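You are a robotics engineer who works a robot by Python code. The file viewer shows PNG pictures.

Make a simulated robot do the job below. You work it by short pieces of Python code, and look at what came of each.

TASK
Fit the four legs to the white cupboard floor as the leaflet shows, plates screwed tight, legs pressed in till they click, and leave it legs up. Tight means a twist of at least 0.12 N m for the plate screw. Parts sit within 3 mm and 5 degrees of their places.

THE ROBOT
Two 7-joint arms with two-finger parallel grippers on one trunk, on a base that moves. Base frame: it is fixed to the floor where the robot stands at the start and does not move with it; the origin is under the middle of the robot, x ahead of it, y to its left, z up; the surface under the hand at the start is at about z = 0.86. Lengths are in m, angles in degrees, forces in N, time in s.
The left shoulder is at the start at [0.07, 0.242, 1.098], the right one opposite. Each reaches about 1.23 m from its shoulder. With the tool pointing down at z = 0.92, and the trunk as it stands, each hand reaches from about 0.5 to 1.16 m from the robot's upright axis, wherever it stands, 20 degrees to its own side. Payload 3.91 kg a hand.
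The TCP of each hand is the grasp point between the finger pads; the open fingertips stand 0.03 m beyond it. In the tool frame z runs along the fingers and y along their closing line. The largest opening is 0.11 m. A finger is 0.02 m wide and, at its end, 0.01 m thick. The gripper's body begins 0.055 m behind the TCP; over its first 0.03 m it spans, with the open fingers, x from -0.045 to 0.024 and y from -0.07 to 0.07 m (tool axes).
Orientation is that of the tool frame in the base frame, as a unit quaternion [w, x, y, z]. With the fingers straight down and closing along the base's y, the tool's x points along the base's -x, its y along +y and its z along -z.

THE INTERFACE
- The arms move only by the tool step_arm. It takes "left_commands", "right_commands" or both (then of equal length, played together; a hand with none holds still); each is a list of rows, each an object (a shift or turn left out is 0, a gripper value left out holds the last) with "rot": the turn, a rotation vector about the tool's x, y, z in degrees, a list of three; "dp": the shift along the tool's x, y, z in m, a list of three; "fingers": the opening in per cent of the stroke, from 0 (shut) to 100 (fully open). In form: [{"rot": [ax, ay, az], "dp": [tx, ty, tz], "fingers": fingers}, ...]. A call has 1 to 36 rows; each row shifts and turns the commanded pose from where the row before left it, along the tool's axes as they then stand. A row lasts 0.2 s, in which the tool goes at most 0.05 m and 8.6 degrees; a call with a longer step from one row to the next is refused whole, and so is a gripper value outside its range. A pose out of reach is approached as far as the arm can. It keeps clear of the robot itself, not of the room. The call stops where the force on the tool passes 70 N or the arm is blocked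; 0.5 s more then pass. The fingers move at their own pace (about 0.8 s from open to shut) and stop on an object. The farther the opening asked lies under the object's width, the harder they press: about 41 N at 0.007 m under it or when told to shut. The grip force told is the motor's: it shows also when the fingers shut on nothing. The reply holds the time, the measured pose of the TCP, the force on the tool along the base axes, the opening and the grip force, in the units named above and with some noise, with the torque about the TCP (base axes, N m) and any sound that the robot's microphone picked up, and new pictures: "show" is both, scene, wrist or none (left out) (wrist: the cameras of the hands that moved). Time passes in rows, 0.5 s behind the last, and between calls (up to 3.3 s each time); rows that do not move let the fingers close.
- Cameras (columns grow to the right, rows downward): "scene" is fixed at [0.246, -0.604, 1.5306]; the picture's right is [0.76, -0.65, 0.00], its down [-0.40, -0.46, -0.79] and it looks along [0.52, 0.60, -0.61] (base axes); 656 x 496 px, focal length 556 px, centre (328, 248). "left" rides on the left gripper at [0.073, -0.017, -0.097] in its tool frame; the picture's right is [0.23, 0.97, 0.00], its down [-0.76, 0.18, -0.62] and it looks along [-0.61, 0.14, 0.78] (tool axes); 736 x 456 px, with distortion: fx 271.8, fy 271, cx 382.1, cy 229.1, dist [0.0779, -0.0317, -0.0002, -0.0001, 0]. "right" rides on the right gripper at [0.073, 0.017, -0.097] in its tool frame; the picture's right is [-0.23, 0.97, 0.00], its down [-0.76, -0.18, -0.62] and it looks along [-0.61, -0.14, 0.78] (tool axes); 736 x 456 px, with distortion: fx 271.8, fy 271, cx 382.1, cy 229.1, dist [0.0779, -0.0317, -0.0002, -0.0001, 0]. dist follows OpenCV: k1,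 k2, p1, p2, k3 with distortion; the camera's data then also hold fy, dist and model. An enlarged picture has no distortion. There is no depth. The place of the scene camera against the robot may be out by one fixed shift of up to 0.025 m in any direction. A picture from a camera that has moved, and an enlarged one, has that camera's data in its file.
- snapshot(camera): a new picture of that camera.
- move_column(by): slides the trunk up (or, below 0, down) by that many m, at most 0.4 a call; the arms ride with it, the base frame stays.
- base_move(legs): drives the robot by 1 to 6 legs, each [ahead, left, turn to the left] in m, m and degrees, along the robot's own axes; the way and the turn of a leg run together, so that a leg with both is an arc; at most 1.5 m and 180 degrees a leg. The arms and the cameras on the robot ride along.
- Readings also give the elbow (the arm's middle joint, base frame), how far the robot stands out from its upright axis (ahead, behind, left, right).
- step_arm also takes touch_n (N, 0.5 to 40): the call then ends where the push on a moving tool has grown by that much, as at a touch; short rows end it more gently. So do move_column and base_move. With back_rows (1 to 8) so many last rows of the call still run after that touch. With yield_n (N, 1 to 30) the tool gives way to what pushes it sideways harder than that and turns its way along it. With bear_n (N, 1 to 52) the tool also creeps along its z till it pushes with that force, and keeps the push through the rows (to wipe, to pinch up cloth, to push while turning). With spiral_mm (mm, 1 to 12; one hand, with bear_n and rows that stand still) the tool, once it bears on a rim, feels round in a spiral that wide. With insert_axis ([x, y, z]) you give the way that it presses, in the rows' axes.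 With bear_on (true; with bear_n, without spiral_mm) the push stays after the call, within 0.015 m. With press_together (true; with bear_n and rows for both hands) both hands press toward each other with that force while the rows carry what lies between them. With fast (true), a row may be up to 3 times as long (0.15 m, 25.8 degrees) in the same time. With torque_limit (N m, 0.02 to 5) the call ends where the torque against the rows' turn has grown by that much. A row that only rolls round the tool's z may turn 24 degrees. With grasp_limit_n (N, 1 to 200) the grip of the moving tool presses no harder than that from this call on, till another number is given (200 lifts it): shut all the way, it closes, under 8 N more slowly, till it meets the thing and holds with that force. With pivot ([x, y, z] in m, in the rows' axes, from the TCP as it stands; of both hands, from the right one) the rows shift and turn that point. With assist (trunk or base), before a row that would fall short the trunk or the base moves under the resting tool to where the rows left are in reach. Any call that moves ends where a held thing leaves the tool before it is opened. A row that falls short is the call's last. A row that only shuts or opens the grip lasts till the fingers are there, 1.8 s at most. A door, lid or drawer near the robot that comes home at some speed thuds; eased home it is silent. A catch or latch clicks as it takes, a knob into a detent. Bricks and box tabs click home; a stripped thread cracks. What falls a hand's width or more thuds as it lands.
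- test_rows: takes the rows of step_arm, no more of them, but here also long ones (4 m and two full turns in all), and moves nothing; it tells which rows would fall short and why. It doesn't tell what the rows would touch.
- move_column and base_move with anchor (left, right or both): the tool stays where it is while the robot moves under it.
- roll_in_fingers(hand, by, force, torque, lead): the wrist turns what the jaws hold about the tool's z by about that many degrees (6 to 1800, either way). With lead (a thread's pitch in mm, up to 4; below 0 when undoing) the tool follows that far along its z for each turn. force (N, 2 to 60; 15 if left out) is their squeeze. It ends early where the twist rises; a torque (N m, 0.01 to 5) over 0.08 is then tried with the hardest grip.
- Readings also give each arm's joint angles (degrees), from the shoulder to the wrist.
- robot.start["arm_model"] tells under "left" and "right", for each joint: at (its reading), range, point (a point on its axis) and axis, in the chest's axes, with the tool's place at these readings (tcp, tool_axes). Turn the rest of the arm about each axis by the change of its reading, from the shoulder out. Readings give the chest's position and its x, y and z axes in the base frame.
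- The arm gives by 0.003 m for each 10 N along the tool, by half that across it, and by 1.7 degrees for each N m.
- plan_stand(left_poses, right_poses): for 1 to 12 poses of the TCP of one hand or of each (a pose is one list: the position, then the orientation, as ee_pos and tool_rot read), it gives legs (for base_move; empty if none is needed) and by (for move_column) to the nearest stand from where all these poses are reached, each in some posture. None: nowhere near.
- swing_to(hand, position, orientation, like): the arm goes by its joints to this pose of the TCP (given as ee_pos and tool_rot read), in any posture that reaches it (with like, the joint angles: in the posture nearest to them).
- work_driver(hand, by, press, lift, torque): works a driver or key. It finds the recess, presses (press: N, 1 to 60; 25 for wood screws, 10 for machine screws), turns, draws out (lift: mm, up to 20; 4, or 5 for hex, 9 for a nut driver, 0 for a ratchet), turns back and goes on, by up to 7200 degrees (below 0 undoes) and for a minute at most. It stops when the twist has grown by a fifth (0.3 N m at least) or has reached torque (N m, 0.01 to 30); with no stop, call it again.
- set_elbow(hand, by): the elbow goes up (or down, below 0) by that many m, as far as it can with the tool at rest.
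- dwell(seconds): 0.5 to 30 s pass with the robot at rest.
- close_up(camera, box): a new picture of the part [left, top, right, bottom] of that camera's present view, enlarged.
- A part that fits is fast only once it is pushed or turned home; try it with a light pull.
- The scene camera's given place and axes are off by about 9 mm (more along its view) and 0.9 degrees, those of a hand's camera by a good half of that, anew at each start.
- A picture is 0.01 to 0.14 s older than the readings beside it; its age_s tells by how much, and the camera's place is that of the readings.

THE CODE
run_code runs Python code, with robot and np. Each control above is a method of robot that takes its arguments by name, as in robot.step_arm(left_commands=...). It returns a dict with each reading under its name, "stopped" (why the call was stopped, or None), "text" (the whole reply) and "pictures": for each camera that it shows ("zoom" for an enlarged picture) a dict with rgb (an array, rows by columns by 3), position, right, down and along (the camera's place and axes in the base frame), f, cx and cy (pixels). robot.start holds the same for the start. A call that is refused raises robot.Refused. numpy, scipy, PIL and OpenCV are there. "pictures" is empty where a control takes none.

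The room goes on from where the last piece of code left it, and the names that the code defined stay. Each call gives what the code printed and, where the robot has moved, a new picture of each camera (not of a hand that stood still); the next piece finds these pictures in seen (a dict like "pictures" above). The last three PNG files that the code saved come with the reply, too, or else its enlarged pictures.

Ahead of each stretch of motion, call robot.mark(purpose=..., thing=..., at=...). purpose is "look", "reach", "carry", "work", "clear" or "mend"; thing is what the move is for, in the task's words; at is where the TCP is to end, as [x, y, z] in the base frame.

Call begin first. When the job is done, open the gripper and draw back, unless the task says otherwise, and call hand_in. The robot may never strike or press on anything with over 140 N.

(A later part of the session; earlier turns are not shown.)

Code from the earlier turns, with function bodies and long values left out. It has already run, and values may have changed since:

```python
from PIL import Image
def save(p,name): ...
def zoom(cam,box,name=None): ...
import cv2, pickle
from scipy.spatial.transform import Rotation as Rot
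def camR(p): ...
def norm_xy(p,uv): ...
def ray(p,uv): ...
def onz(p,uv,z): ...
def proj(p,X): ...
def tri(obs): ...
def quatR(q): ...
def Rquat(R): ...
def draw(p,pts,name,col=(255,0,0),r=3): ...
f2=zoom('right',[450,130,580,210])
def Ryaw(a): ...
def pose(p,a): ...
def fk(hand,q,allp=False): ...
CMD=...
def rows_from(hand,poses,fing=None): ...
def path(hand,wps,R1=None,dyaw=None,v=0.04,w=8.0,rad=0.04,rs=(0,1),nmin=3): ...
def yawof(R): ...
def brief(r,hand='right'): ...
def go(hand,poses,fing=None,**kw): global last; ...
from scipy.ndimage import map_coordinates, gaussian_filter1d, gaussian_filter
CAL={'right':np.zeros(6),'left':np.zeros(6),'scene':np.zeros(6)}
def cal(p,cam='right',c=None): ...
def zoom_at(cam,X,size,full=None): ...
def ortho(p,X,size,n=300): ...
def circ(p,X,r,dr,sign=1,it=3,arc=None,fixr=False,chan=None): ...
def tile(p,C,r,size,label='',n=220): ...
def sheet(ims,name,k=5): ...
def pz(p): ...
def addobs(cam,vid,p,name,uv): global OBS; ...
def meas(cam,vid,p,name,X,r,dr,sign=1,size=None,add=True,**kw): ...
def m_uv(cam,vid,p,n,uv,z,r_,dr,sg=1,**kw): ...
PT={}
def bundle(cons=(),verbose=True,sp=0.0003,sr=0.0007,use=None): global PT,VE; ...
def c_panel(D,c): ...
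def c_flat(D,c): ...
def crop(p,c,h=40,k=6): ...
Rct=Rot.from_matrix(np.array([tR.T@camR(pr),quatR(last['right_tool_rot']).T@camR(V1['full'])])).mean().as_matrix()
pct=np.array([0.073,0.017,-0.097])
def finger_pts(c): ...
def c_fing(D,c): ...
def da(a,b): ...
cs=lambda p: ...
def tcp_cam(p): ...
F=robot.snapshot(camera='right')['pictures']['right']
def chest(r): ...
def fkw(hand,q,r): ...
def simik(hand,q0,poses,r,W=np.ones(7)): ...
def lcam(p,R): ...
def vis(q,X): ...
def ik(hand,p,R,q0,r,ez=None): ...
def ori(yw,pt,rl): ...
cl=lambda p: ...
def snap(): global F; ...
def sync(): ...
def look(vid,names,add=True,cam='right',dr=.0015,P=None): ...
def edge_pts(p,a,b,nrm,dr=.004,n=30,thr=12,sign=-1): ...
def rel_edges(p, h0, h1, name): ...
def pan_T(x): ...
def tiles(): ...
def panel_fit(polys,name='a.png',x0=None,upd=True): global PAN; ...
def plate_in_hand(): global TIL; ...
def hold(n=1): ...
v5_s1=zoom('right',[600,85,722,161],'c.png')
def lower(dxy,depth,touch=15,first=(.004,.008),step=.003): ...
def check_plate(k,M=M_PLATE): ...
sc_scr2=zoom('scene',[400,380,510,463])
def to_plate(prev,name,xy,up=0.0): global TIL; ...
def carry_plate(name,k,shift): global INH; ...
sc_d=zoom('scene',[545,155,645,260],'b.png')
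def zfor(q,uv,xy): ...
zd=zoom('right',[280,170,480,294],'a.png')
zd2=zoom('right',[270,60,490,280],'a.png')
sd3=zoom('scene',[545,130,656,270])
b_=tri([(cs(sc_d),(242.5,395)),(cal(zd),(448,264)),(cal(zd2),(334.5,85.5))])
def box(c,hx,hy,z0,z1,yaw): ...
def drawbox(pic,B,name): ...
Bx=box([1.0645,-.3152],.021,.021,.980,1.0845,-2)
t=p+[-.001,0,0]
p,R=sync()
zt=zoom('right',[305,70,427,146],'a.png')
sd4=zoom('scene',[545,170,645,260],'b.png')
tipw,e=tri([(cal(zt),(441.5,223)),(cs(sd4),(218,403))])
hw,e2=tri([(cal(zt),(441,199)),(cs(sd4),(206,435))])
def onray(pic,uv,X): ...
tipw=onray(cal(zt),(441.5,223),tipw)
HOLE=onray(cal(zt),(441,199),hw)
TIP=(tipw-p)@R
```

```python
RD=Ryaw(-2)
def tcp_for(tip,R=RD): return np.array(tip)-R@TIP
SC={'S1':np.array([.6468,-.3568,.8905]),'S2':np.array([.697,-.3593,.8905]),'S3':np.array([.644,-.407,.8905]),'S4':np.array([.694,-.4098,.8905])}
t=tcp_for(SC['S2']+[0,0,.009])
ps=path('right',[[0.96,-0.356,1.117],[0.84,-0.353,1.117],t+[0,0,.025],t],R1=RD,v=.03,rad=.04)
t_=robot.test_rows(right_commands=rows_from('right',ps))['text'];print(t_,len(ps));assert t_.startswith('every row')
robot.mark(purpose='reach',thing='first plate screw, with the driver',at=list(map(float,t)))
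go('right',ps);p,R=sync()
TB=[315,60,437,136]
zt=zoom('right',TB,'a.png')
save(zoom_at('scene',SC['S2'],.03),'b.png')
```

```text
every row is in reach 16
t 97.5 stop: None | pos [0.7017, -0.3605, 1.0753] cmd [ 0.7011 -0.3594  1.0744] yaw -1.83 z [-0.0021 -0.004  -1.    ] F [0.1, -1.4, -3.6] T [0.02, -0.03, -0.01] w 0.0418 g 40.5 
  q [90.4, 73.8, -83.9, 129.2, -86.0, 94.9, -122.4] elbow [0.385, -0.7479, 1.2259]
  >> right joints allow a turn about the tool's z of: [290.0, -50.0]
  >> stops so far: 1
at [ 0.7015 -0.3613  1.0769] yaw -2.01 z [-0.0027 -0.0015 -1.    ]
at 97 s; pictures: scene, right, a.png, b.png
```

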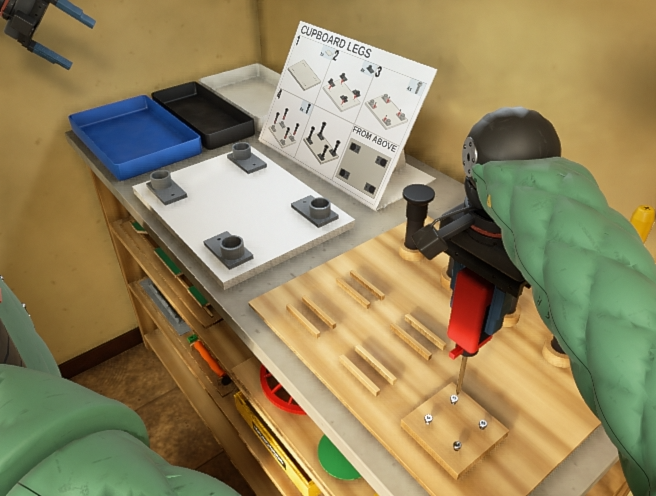

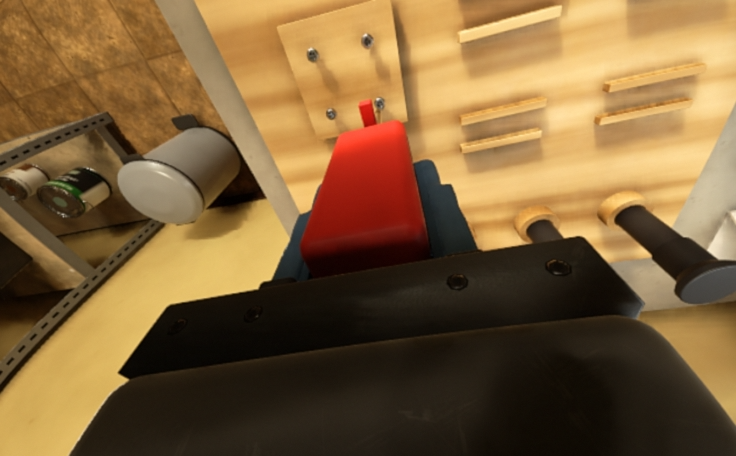

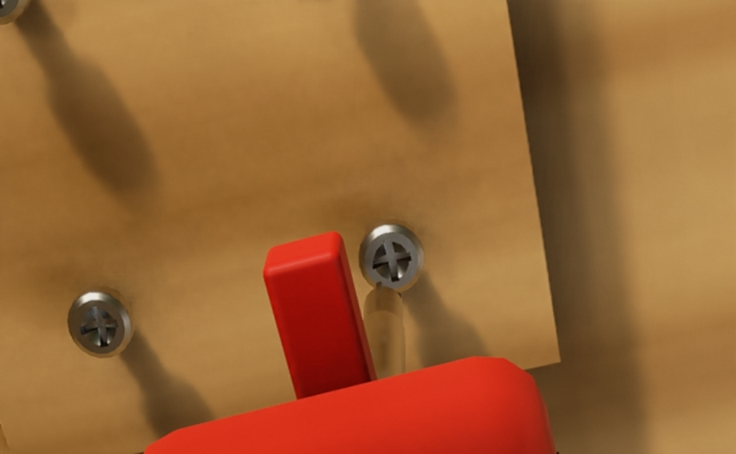

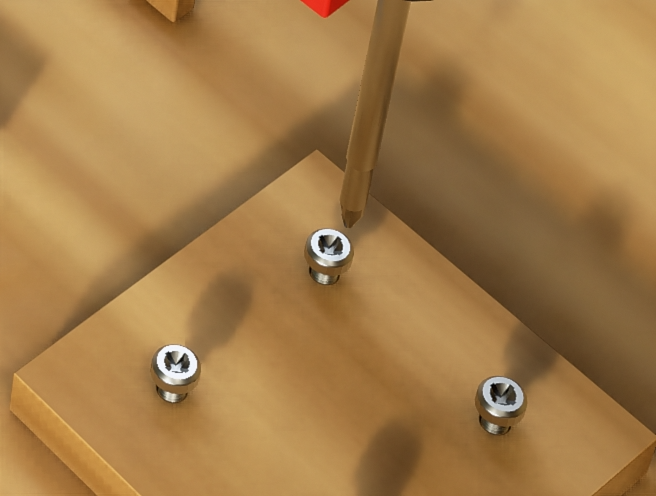

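```python
zs=zoom_at('scene',SC['S2'],.03)
tw,e=tri([(cal(zt),(381.5,283)),(cs(zs),(348,226.5))]);sw,e2=tri([(cal(zt),(391.5,261)),(cs(zs),(330,241.5))])
print(tw,e,sw,e2,'delta',sw-tw,'TIP',(tw-p)@R)
for k,uv in [('S1',(367,40.5)),('S3',(313,55)),('S4',(331.5,114)),('S2',(380,103))]: print(k,onz(cal(F),uv,.8905))
```

```text
[ 0.6982 -0.362   0.899 ] [0.0004, 0.0004] [ 0.6965 -0.3597  0.8927] [0.0, 0.0] delta [-0.0016  0.0023 -0.0064] TIP [ 0.0029 -0.0006  0.1779]
S1 [ 0.6456 -0.357   0.8905]
S3 [ 0.643  -0.4064  0.8905]
S4 [ 0.6929 -0.4095  0.8905]
S2 [ 0.6959 -0.3595  0.8905]
at 97 s; pictures: 360_zoom.png
```

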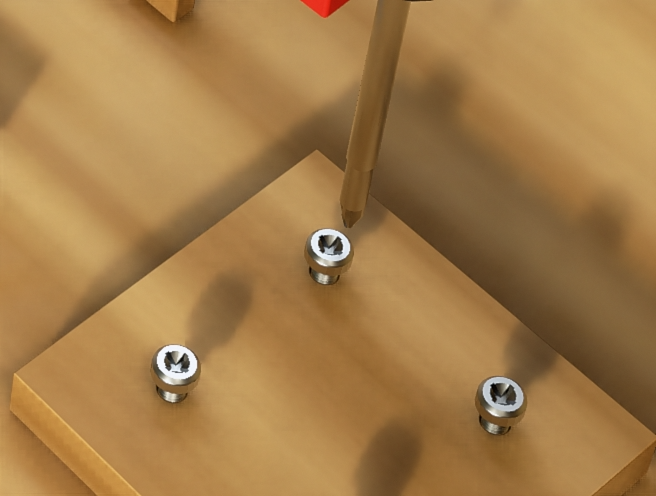

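```python
sheet([crop(zt,(385,305),h=80,k=5)],'a.png')
o1,d1=ray(cal(zt),(384,315));n=np.cross(d1,R[:,2]);o2,d2=ray(cs(zs),(348,226.5))
tw=o2+d2*((o1-o2)@n)/(d2@n);print(tw,sw-tw,(tw-p)@R,proj(cal(zt),tw))
```

```text
[ 0.6996 -0.3617  0.8975] [-0.003   0.002  -0.0049] [ 0.0015 -0.0002  0.1794] [[384.5136 291.4525]]
at 97 s; pictures: a.png
```

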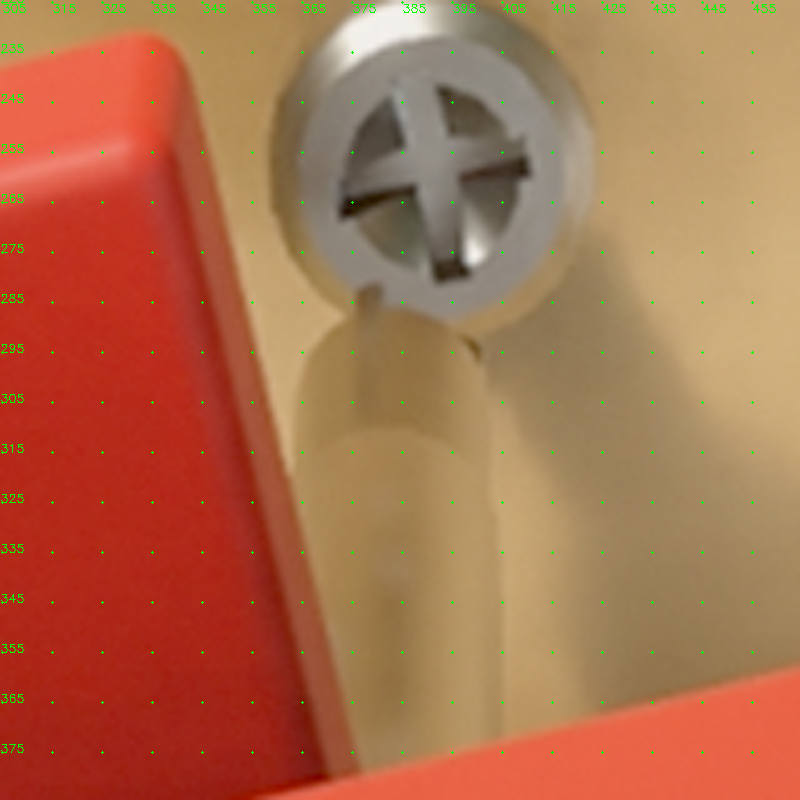

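```python
TIPUV=(383.5,293)
TIP=(onray(cal(zt),TIPUV,tw-[0,0,.001])-p)@R;print(TIP)
ZS=.8917
go('right',[(p+[-.003,.002,0.0],R)]);p,R=sync()
zt=zoom('right',TB,'a.png');zs=zoom_at('scene',SC['S2'],.03);save(zs,'b.png')
def screw_pos(X,z=None):
    z=z or zoom('right',TB);best=None
    pc=cal(z);g=z['rgb'].astype(float)
    # grey head on yellow wood: blue share of the colour
    q=dict(pc);q['rgb']=np.repeat((255*g[...,2:]/(g[...,:1]+5))[...],3,2)
    C,r_,e=circ(q,np.r_[X[:2],ZS-.002],.0056,.0035,sign=-1,arc=list(range(50,311,5)))
    print('screw',C,r_,e);return np.r_[C[:2],ZS]
sw=screw_pos(SC['S2'],zt);print('delta',sw-(p+R@TIP))
```

```text
[ 0.001  -0.0005  0.1803]
t 98.6 stop: None | pos [0.6975, -0.3579, 1.0758] cmd [ 0.6985 -0.3593  1.0769] yaw -1.83 z [-0.0021 -0.004  -1.    ] F [-0.6, -0.1, -2.2] T [0.0, -0.02, 0.01] w 0.0418 g 41.0 
  q [90.3, 73.8, -83.9, 129.7, -86.0, 94.9, -121.9] elbow [0.385, -0.7479, 1.2259]
  >> right joints allow a turn about the tool's z of: [290.0, -50.0]
  >> stops so far: 1
at [ 0.6993 -0.3578  1.0757] yaw -1.90 z [-0.0028 -0.004  -1.    ]
screw [ 0.6978 -0.3591  0.8897] 0.004846155913641281 0.00023286025852353905
delta [-0.     -0.0001 -0.0037]
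at 99 s; pictures: scene, right, a.png, b.png
```

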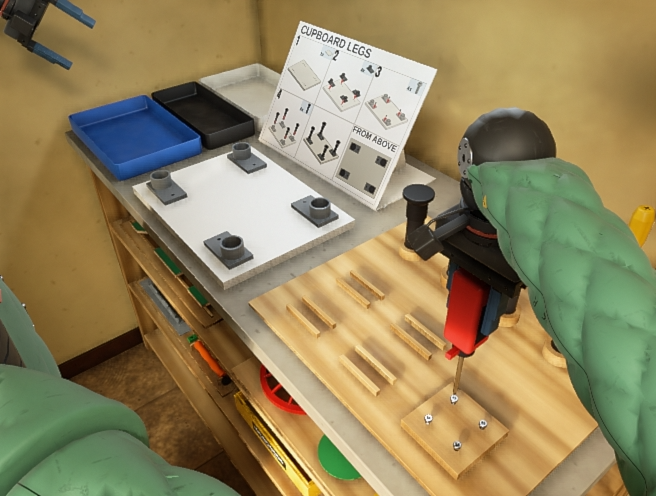

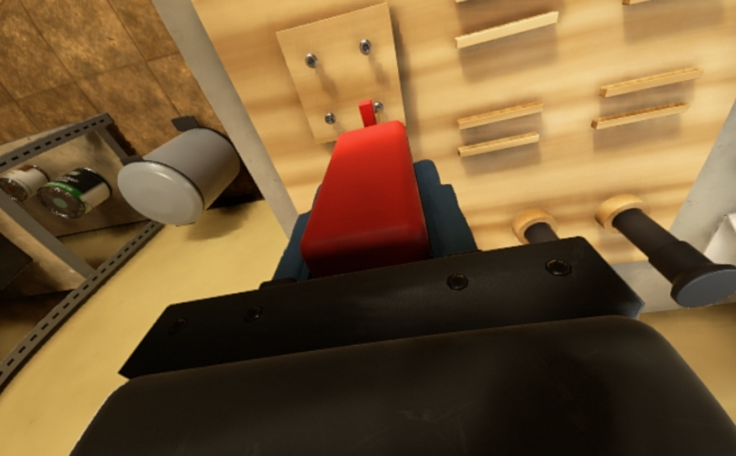

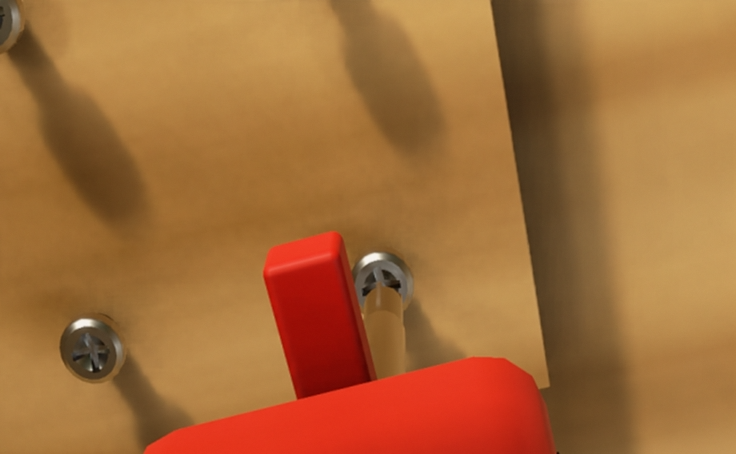

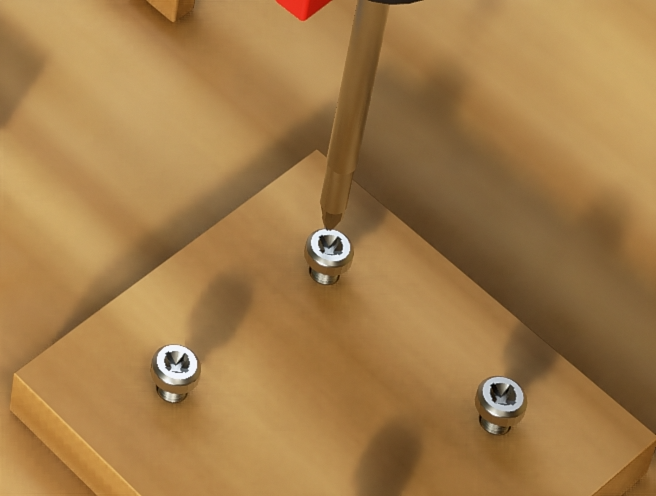

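```python
robot.mark(purpose='work',thing='first plate screw, onto the magnetic bit',at=list(map(float,p+[0,0,.013])))
r=robot.work_driver(hand='right',by=360,press=6,lift=20);brief(r);p,R=sync()
zt=zoom('right',TB,'a.png');zs=zoom_at('scene',SC['S2'],.03);save(zs,'b.png')
```

```text
t 195.3 stop: nothing hangs on the bit | pos [0.6941, -0.3584, 1.1061] cmd [ 0.6993 -0.3578  1.0757] yaw -67.67 z [ 0.0072 -0.0144 -0.9999] F [-0.6, -0.6, -2.9] T [0.02, 0.01, 0.0] w 0.0418 g 40.7 
  q [86.2, 73.2, -75.3, 129.8, -84.7, 99.6, -55.4] elbow [0.3889, -0.7519, 1.2157]
  >> left_mean force: [-0.03, -0.08, -0.06]
  >> right_mean force: [0.11, -0.07, -3.15]
  >> stops so far: 1
  >> turned: 0.0
at [ 0.6952 -0.3588  1.1066] yaw -67.69 z [ 0.0062 -0.0161 -0.9999]
at 195 s; pictures: scene, right, a.png, b.png
```

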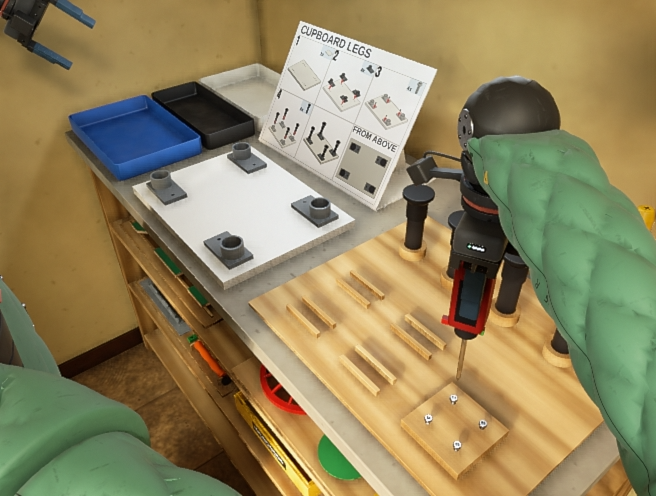

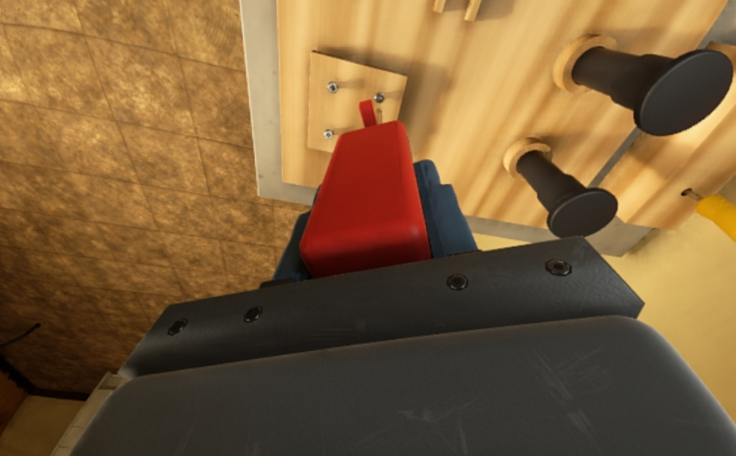

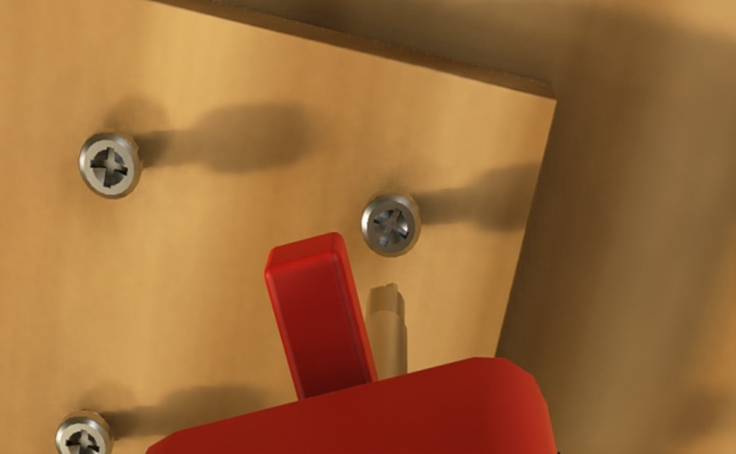

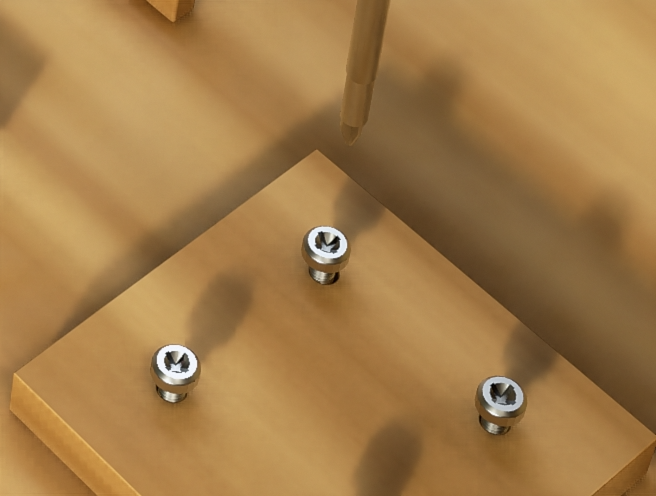

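```python
TIP=np.array([.001,0.0,.1803])
t=tcp_for(HOLE+[0,0,.008])
ps=path('right',[[0.84,-0.353,1.12],[0.96,-0.356,1.12],t],R1=RD,v=.03,rad=.04,rs=(0,.7))
t_=robot.test_rows(right_commands=rows_from('right',ps))['text'];print(t_,len(ps),t);assert t_.startswith('every row')
robot.mark(purpose='mend',thing='electric driver, back to its block as the screw did not hang on the bit',at=[float(t[0]),float(t[1]),1.042])
go('right',ps);p,R=sync()
zt=zoom('right',TB,'a.png');zs=zoom('scene',[545,170,645,260],'b.png')
```

```text
every row is in reach 16 [ 1.0634 -0.3143  1.1182]
t 198.9 stop: None | pos [1.0657, -0.3141, 1.1154] cmd [ 1.0634 -0.3143  1.1182] yaw -2.06 z [-0.002  0.    -1.   ] F [-0.3, -0.7, -2.9] T [0.02, -0.04, 0.04] w 0.0418 g 40.6 
  q [88.9, 40.6, -77.5, 75.9, -93.9, 100.8, -143.1] elbow [0.6317, -0.5642, 1.2192]
  >> right joints allow a turn about the tool's z of: [320.0, -20.0]
  >> stops so far: 1
at [ 1.0643 -0.314   1.1162] yaw -2.19 z [ 0.0001 -0.0017 -1.    ]
at 199 s; pictures: scene, right, a.png, b.png
```

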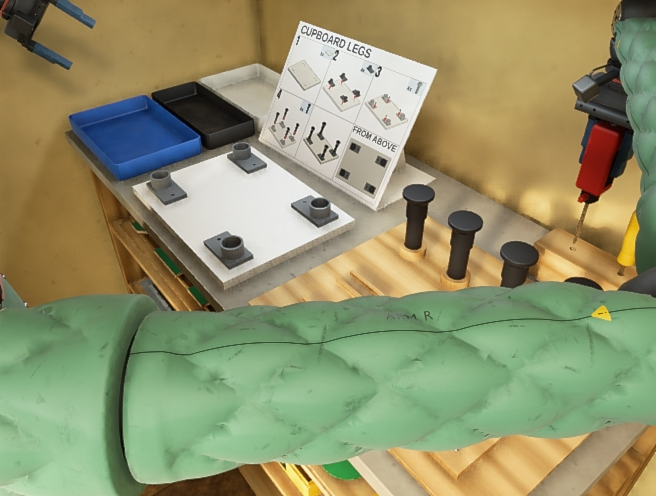

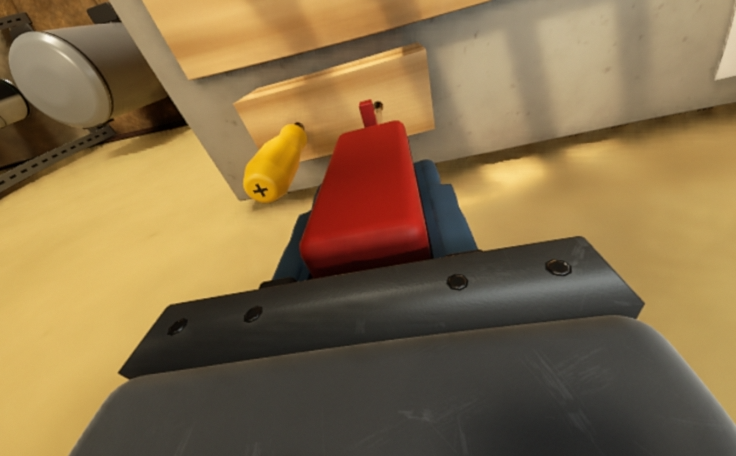

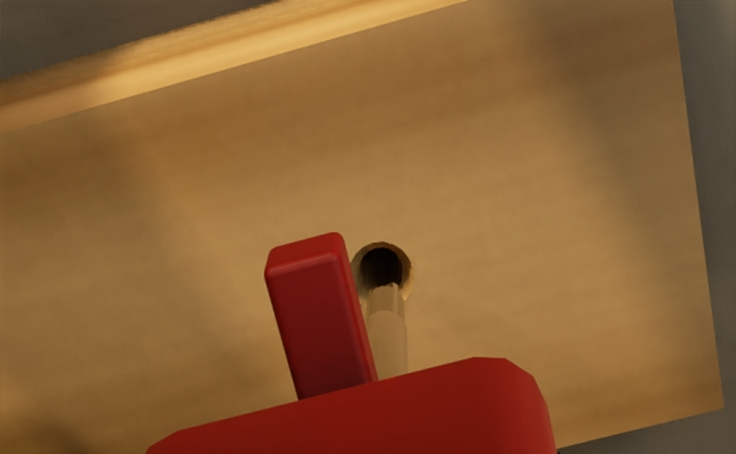

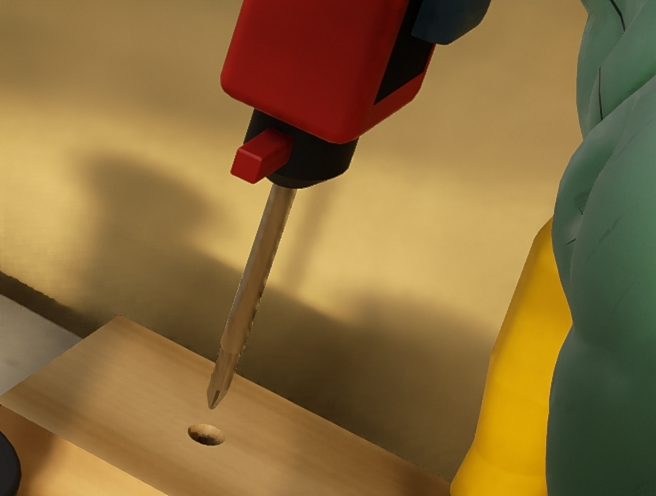

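```python
hw=onz(cal(zt),(381.5,272),.9295);d=hw-(p+R@TIP);print(hw,d)
ds=[.002,.006]+list(np.linspace(.011,p[2]-1.0425-.002,14))+[p[2]-1.0425]
ps=[(p+[d[0]*.9,d[1]*.9,-x],R) for x in ds]
r=go('right',ps,touch_n=6);p,R=sync()
zs=zoom('scene',[545,155,645,260],'b.png')
```

```text
[ 1.0616 -0.3147  0.9295] [-0.0017 -0.0004 -0.0064]
t 200.9 stop: stopped in row 8 (right hand): the force on the tool changed by as much as was asked; the commanded pose now lies on the row's line, as far along as the tool got | pos [1.0636, -0.3149, 1.0946] cmd [ 1.0628 -0.3144  1.0425] yaw -2.06 z [ 0.006  -0.0001 -1.    ] F [0.4, 0.3, -3.4] T [0.01, 0.02, -0.02] w 0.0418 g 41.2 
  q [87.6, 41.2, -77.7, 77.0, -94.6, 99.2, -142.7] elbow [0.6286, -0.571, 1.2096]
  >> right joints allow a turn about the tool's z of: [320.0, -20.0]
  >> stops so far: 1
  >> stopped in row 8 (right hand): the force on the tool changed by as much as was asked; the commanded pose now lies on the row's line, as far along as the tool got
at [ 1.063  -0.3154  1.0948] yaw -2.10 z [ 0.0072  0.0019 -1.    ]
at 201 s; pictures: scene, right, b.png
```

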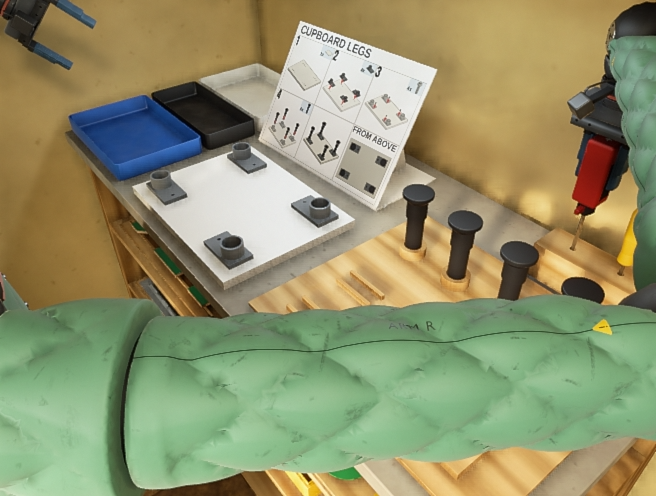

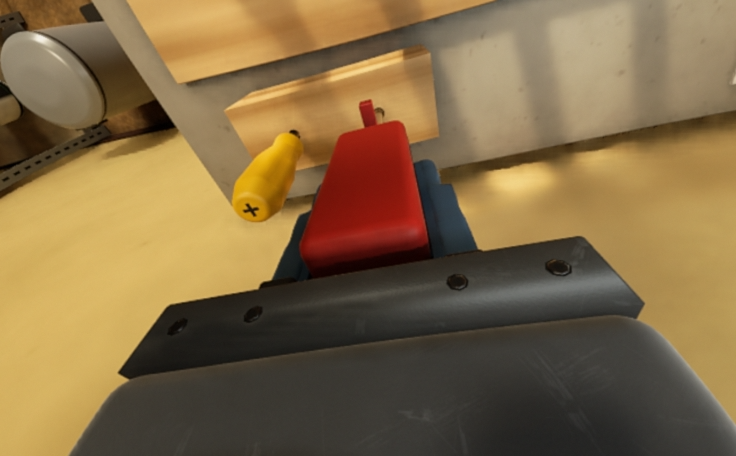

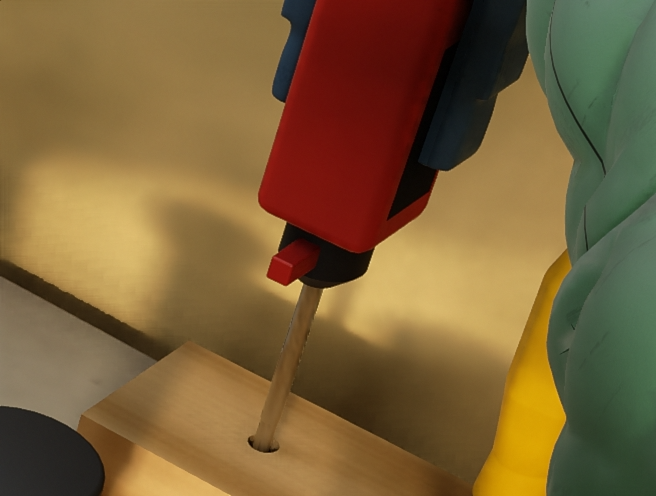

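```python
ds=list(np.linspace(.004,p[2]-1.0425-.002,11))+[p[2]-1.0425]
r=go('right',[(p+[0,0,-x],R) for x in ds],touch_n=10);p,R=sync()
zs=zoom('scene',[545,155,645,260],'b.png')
```

```text
t 203.7 stop: None | pos [1.061, -0.3154, 1.0443] cmd [ 1.063  -0.3154  1.0425] yaw -2.06 z [ 0.006  -0.0021 -1.    ] F [2.3, 0.7, -3.3] T [0.01, -0.24, 0.03] w 0.0418 g 40.8 
  q [84.6, 41.6, -78.6, 77.7, -96.0, 96.2, -142.5] elbow [0.6225, -0.5755, 1.1862]
  >> right joints allow a turn about the tool's z of: [320.0, -20.0]
  >> stops so far: 1
at [ 1.0605 -0.3146  1.0443] yaw -2.10 z [ 0.005  -0.0026 -1.    ]
at 204 s; pictures: scene, right, b.png
```

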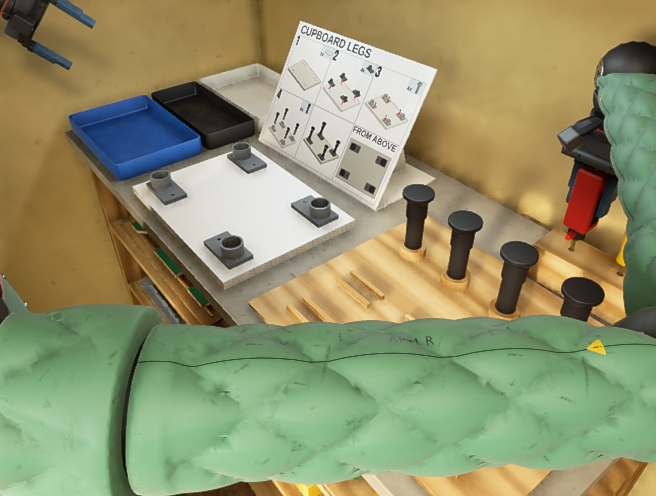

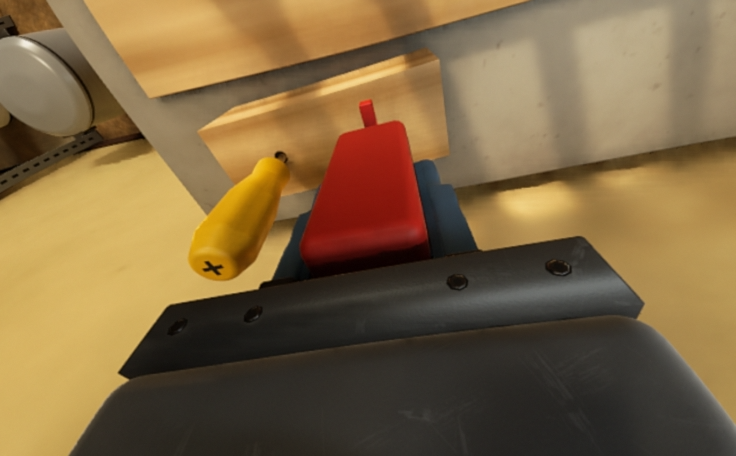

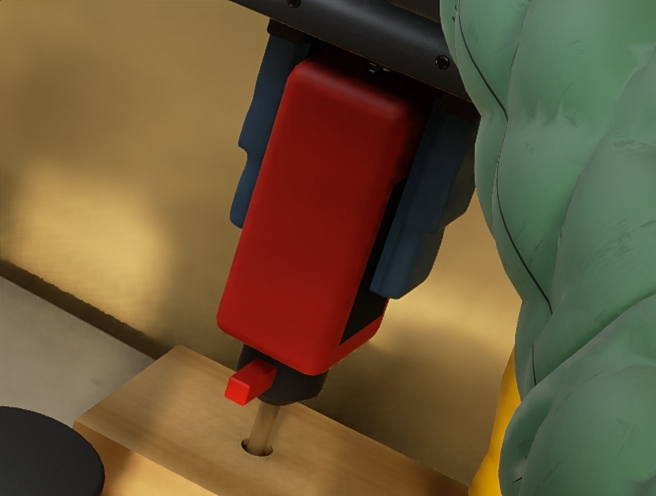

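```python
def tool_ray(pic,uv):
    c=CAL['right'];xy=norm_xy(pic,uv)[0];return pct+Rct@c[:3],Rct@Rot.from_rotvec(c[3:]).as_matrix()@np.r_[xy,1]
for uv in [(255,79),(315,95),(400,205),(493,208),(550,280),(640,400)]:
    o,d=tool_ray(f2,uv);print((o+d*(.009-o[0])/d[0]-[0,.055,0])*1e3)
robot.mark(purpose='clear',thing='electric driver',at=[0.99,-0.313,1.065])
go('right',[(p+[0.0005,0,-.002],R)]*2,[None,62]);p=CMD['right'][0]
t=np.r_[SC['S1'][:2],0.945]
robot.mark(purpose='reach',thing='first plate screw',at=[float(t[0]),float(t[1]),0.916])
ps=path('right',[[0.98,-0.312,1.065],[0.80,-0.34,1.065],t+[0,0,.03],t],R1=Ryaw(-3.5),v=.035,rad=.05)
fg=[62 if a[0]>0.93 else 24 for a,b in ps]
go('right',ps,fg);p,R=sync()
zt=zoom('right',[290,110,450,210],'a.png');zs=zoom('scene',[520,150,656,340],'b.png')
```

```text
[ 9.      7.3969 31.968 ]
[ 9.     10.6761 26.2678]
[9.     9.6964 4.9719]
[ 9.     15.0961  1.801 ]
[ 9.     14.2706 -9.0237]
[  9.      12.8899 -23.8437]
t 204.4 stop: None | pos [1.0599, -0.3143, 1.0419] cmd [ 1.061  -0.3146  1.0423] yaw -2.06 z [ 0.0059 -0.0041 -1.    ] F [0.4, -1.3, -0.1] T [-0.02, -0.02, 0.0] w 0.0677 g 0.0 
  q [84.5, 41.7, -78.6, 77.8, -96.1, 96.1, -142.5] elbow [0.6221, -0.5719, 1.1832]
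  >> right joints allow a turn about the tool's z of: [320.0, -20.0]
  >> stops so far: 1
t 208.1 stop: None | pos [0.6445, -0.3575, 0.947] cmd [ 0.6468 -0.3568  0.945 ] yaw -3.55 z [-0.002   0.0001 -1.    ] F [-0.5, 0.1, -0.5] T [0.0, -0.05, 0.0] w 0.0268 g 0.0 
  q [72.2, 77.3, -81.4, 135.3, -99.1, 86.3, -118.3] elbow [0.3513, -0.7633, 1.1768]
  >> right joints allow a turn about the tool's z of: [290.0, -50.0]
  >> stops so far: 1
at [ 0.6471 -0.3573  0.9476] yaw -3.62 z [-0.0013  0.0024 -1.    ]
at 208 s; pictures: scene, right, a.png, b.png
```

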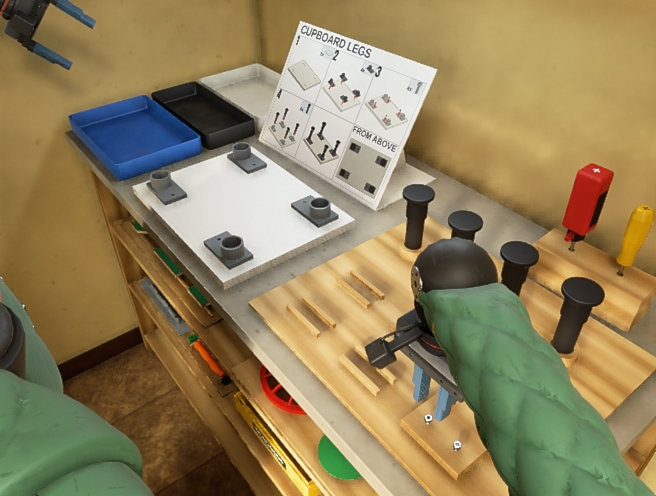

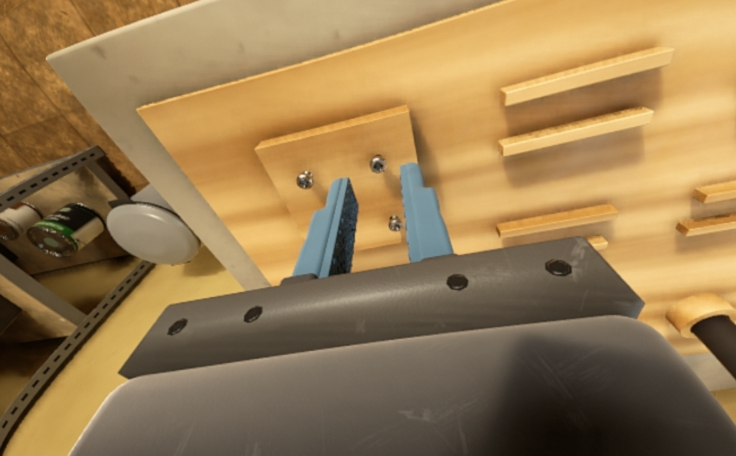

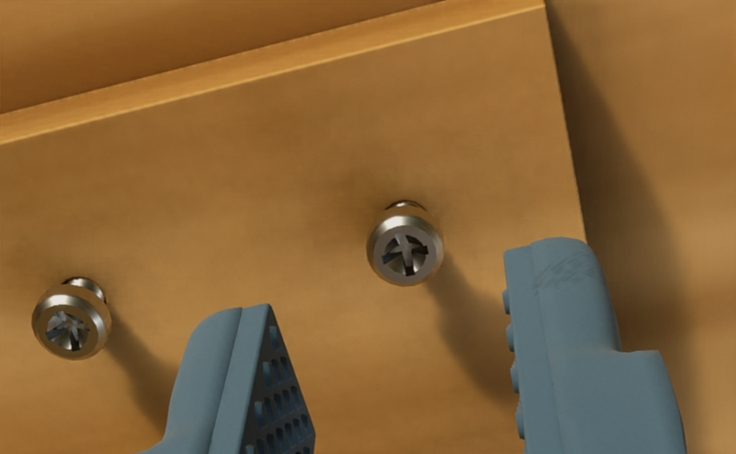

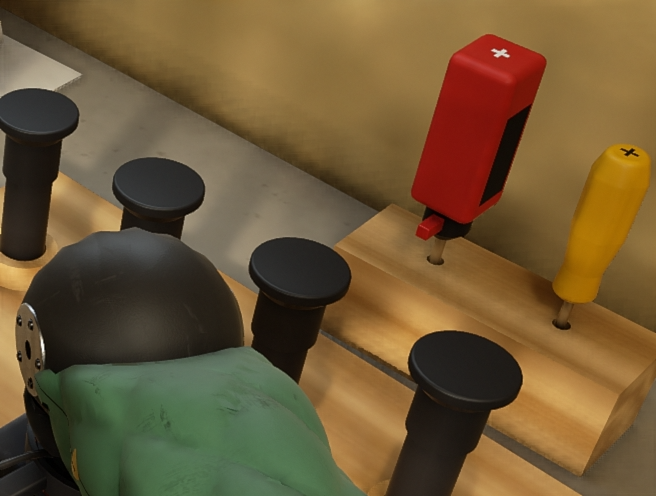

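```python
for z in(.889,.890,.891,.892):
    a=onz(cal(zt),(405.5,254),z);b=onz(cal(zt),(67.5,330.5),z);print(z,a,np.linalg.norm(a-b),(a-p)@R)
zs=zoom('scene',[385,365,495,448],'b.png')
print(tri([(cal(zt),(405.5,254)),(cs(sc_scr2),(170,224))]),tri([(cal(zt),(405.5,254)),(cal(v5_s1),(407,226))]),tri([(cs(sc_scr2),(170,224)),(cal(v5_s1),(407,226))]))
# screw profile from the oblique close view
q=cal(v5_s1);c0=onz(q,(407,226),.8905);im=v5_s1['rgb'].copy()
for dz,rr in[(0,.0044),(-.0012,.0056),(-.0046,.0056),(-.0126,.0034)]:
    for u,v in proj(q,[c0+[rr*np.cos(t),rr*np.sin(t),dz] for t in np.linspace(0,6.28,40)]): cv2.circle(im,(int(u+.5),int(v+.5)),1,(0,255,0),-1)
Image.fromarray(im[100:330,230:520]).resize((870,690),Image.BICUBIC).save('a.png')
```

```text
0.889 [ 0.6481 -0.3576  0.889 ] 0.05095875963440429 [-0.0011 -0.0004  0.0586]
0.89 [ 0.6476 -0.3575  0.89  ] 0.05064652773420169 [-0.0007 -0.0002  0.0576]
0.891 [ 0.6472 -0.3573  0.891 ] 0.05033429583399908 [-0.0002 -0.0001  0.0566]
0.892 [ 0.6467 -0.3572  0.892 ] 0.050022063933796525 [ 0.0003 -0.      0.0556]
(array([ 0.6465, -0.3571,  0.8921]), [0.0002, 0.0002]) (array([ 0.6459, -0.3565,  0.8929]), [0.0006, 0.0006]) (array([ 0.6457, -0.3568,  0.8923]), [0.0006, 0.0006])
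at 208 s; pictures: b.png, a.png
```

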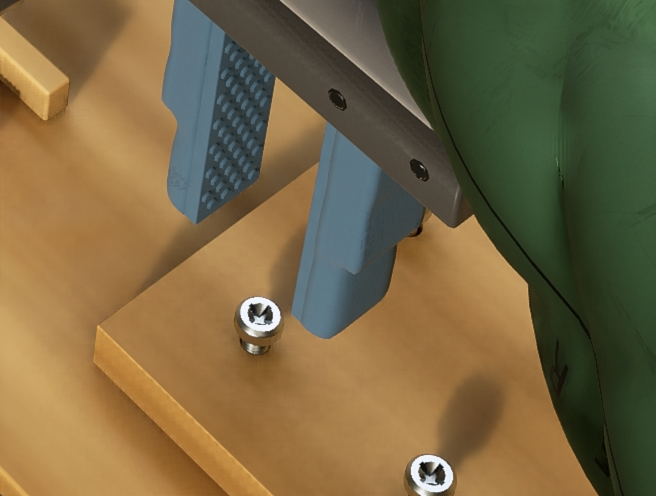

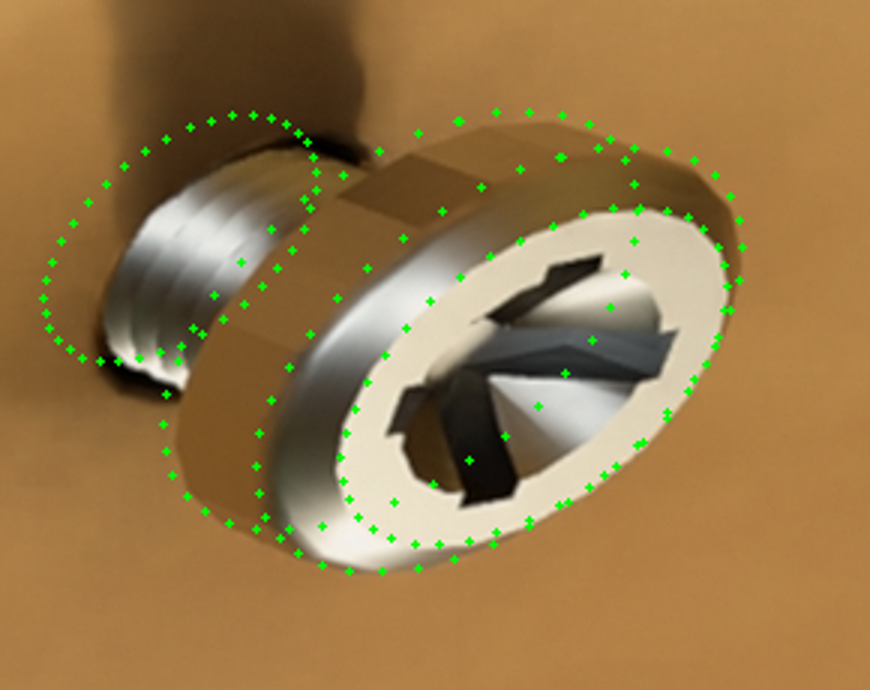

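```python
ZS=.892
go('right',path('right',[[.6467,-.3572,.9163]],R1=Ryaw(-3.5),v=.012));p,R=sync()
HB=[320,135,442,211]
def head(X,zp=None,name='a.png',zh=None):
    """centre of the flat top of a screw head; searches the ring of radius 4.35 mm"""
    zp=zp or zoom('right',HB);pc=cal(zp);n=200;size=.024
    im=ortho(pc,X,size,n).astype(float);gx=np.stack([gaussian_filter(im[...,k],1.2,order=(0,1)) for k in range(3)],-1);gy=np.stack([gaussian_filter(im[...,k],1.2,order=(1,0)) for k in range(3)],-1)
    th=np.radians(np.arange(0,360,6));k=n/size;o=pc['position'];v=(X-o)[:2]/(o[2]-X[2])
    S=np.zeros((n,n));yy,xx=np.mgrid[:n,:n].astype(np.float32)
    for rr,dz in((.00435,0),(.0054,.0012)):
        off=-v*dz
        for t in th:
            G=np.sqrt(np.linalg.norm(gx*np.cos(t)+gy*np.sin(t),axis=2)).astype(np.float32)
            S+=cv2.remap(G,xx+np.float32((rr*np.cos(t)-off[1])*k),yy+np.float32((rr*np.sin(t)-off[0])*k),cv2.INTER_LINEAR)
    S[np.hypot(xx-n/2,yy-n/2)>.0045*k]=0;j,i=np.unravel_index(S.argmax(),S.shape)
    C=X-np.array([j-(n-1)/2,i-(n-1)/2,0])/k
    im=zp['rgb'].copy()
    for u,v in proj(pc,[C+[.00435*np.cos(t),.00435*np.sin(t),0] for t in th[::3]]): cv2.circle(im,(int(u+.5),int(v+.5)),1,(0,255,0),-1)
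    Image.fromarray(im).save(name);return C
C=head(np.r_[p[:2],ZS]);print(C,(C-p)@R)
```

```text
t 209.4 stop: None | pos [0.6454, -0.3576, 0.9156] cmd [ 0.6467 -0.3572  0.9163] yaw -3.55 z [-0.002   0.0001 -1.    ] F [0.2, 0.8, 0.5] T [-0.01, -0.02, 0.0] w 0.0268 g 0.0 
  q [69.5, 76.7, -82.8, 134.5, -102.3, 84.0, -118.3] elbow [0.35, -0.7603, 1.1662]
  >> right joints allow a turn about the tool's z of: [290.0, -50.0]
  >> stops so far: 1
at [ 0.6469 -0.3566  0.9165] yaw -3.64 z [-0.0005  0.0015 -1.    ]
[ 0.6469 -0.3573  0.892 ] [ 0.     -0.0007  0.0245]
at 209 s; pictures: scene, right, a.png
```

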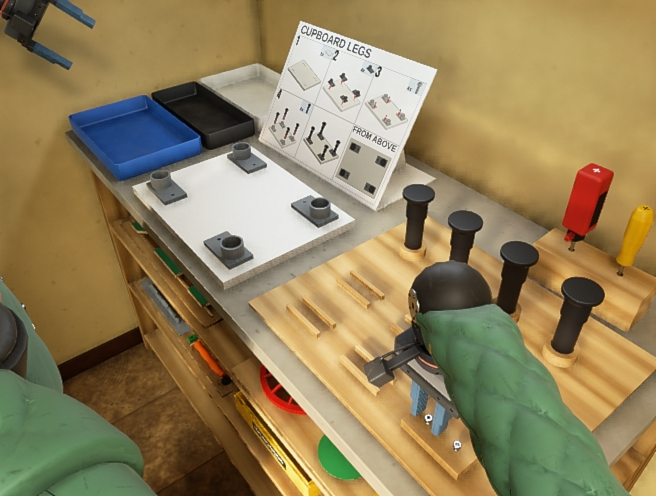

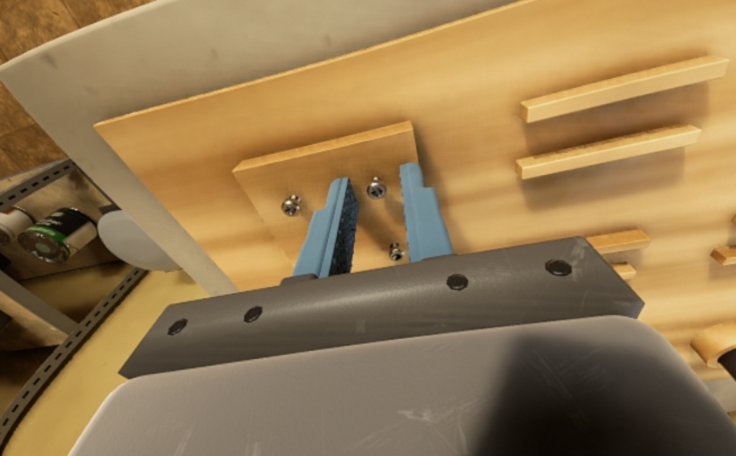

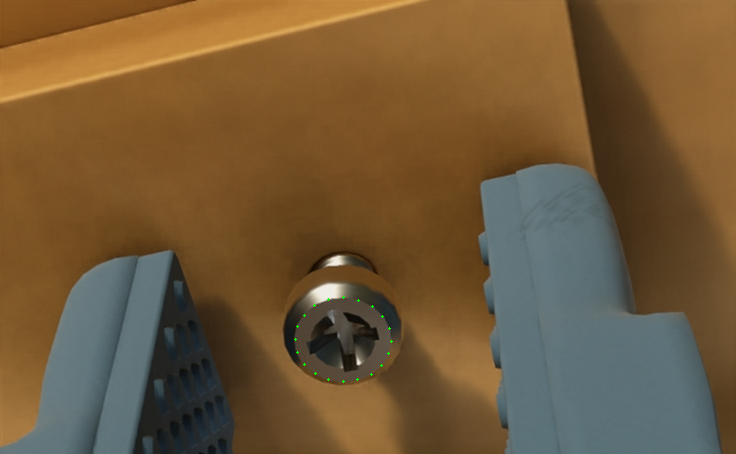

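```python
go('right',[(p+R@[0,-.0004,0],R)]*2,[None,0],grasp_limit_n=20);p,R=sync()
C=head(np.r_[p[:2],ZS]);print(C,(C-p)@R)
zs=zoom('scene',[385,365,495,448],'b.png')
```

```text
t 210.7 stop: None | pos [0.6455, -0.3581, 0.9151] cmd [ 0.6469 -0.357   0.9165] yaw -3.21 z [-0.0041 -0.0019 -1.    ] F [-0.2, 1.1, -1.0] T [0.0, -0.05, -0.01] w 0.0097 g 22.0 
  q [69.5, 76.6, -82.8, 134.4, -102.3, 84.2, -118.6] elbow [0.3527, -0.7578, 1.1648]
  >> right joints allow a turn about the tool's z of: [290.0, -50.0]
  >> stops so far: 1
at [ 0.6474 -0.3567  0.9147] yaw -3.19 z [-0.0055  0.0003 -1.    ]
[ 0.6458 -0.357   0.892 ] [ 0.0015 -0.0004  0.0227]
at 211 s; pictures: scene, right, a.png, b.png
```

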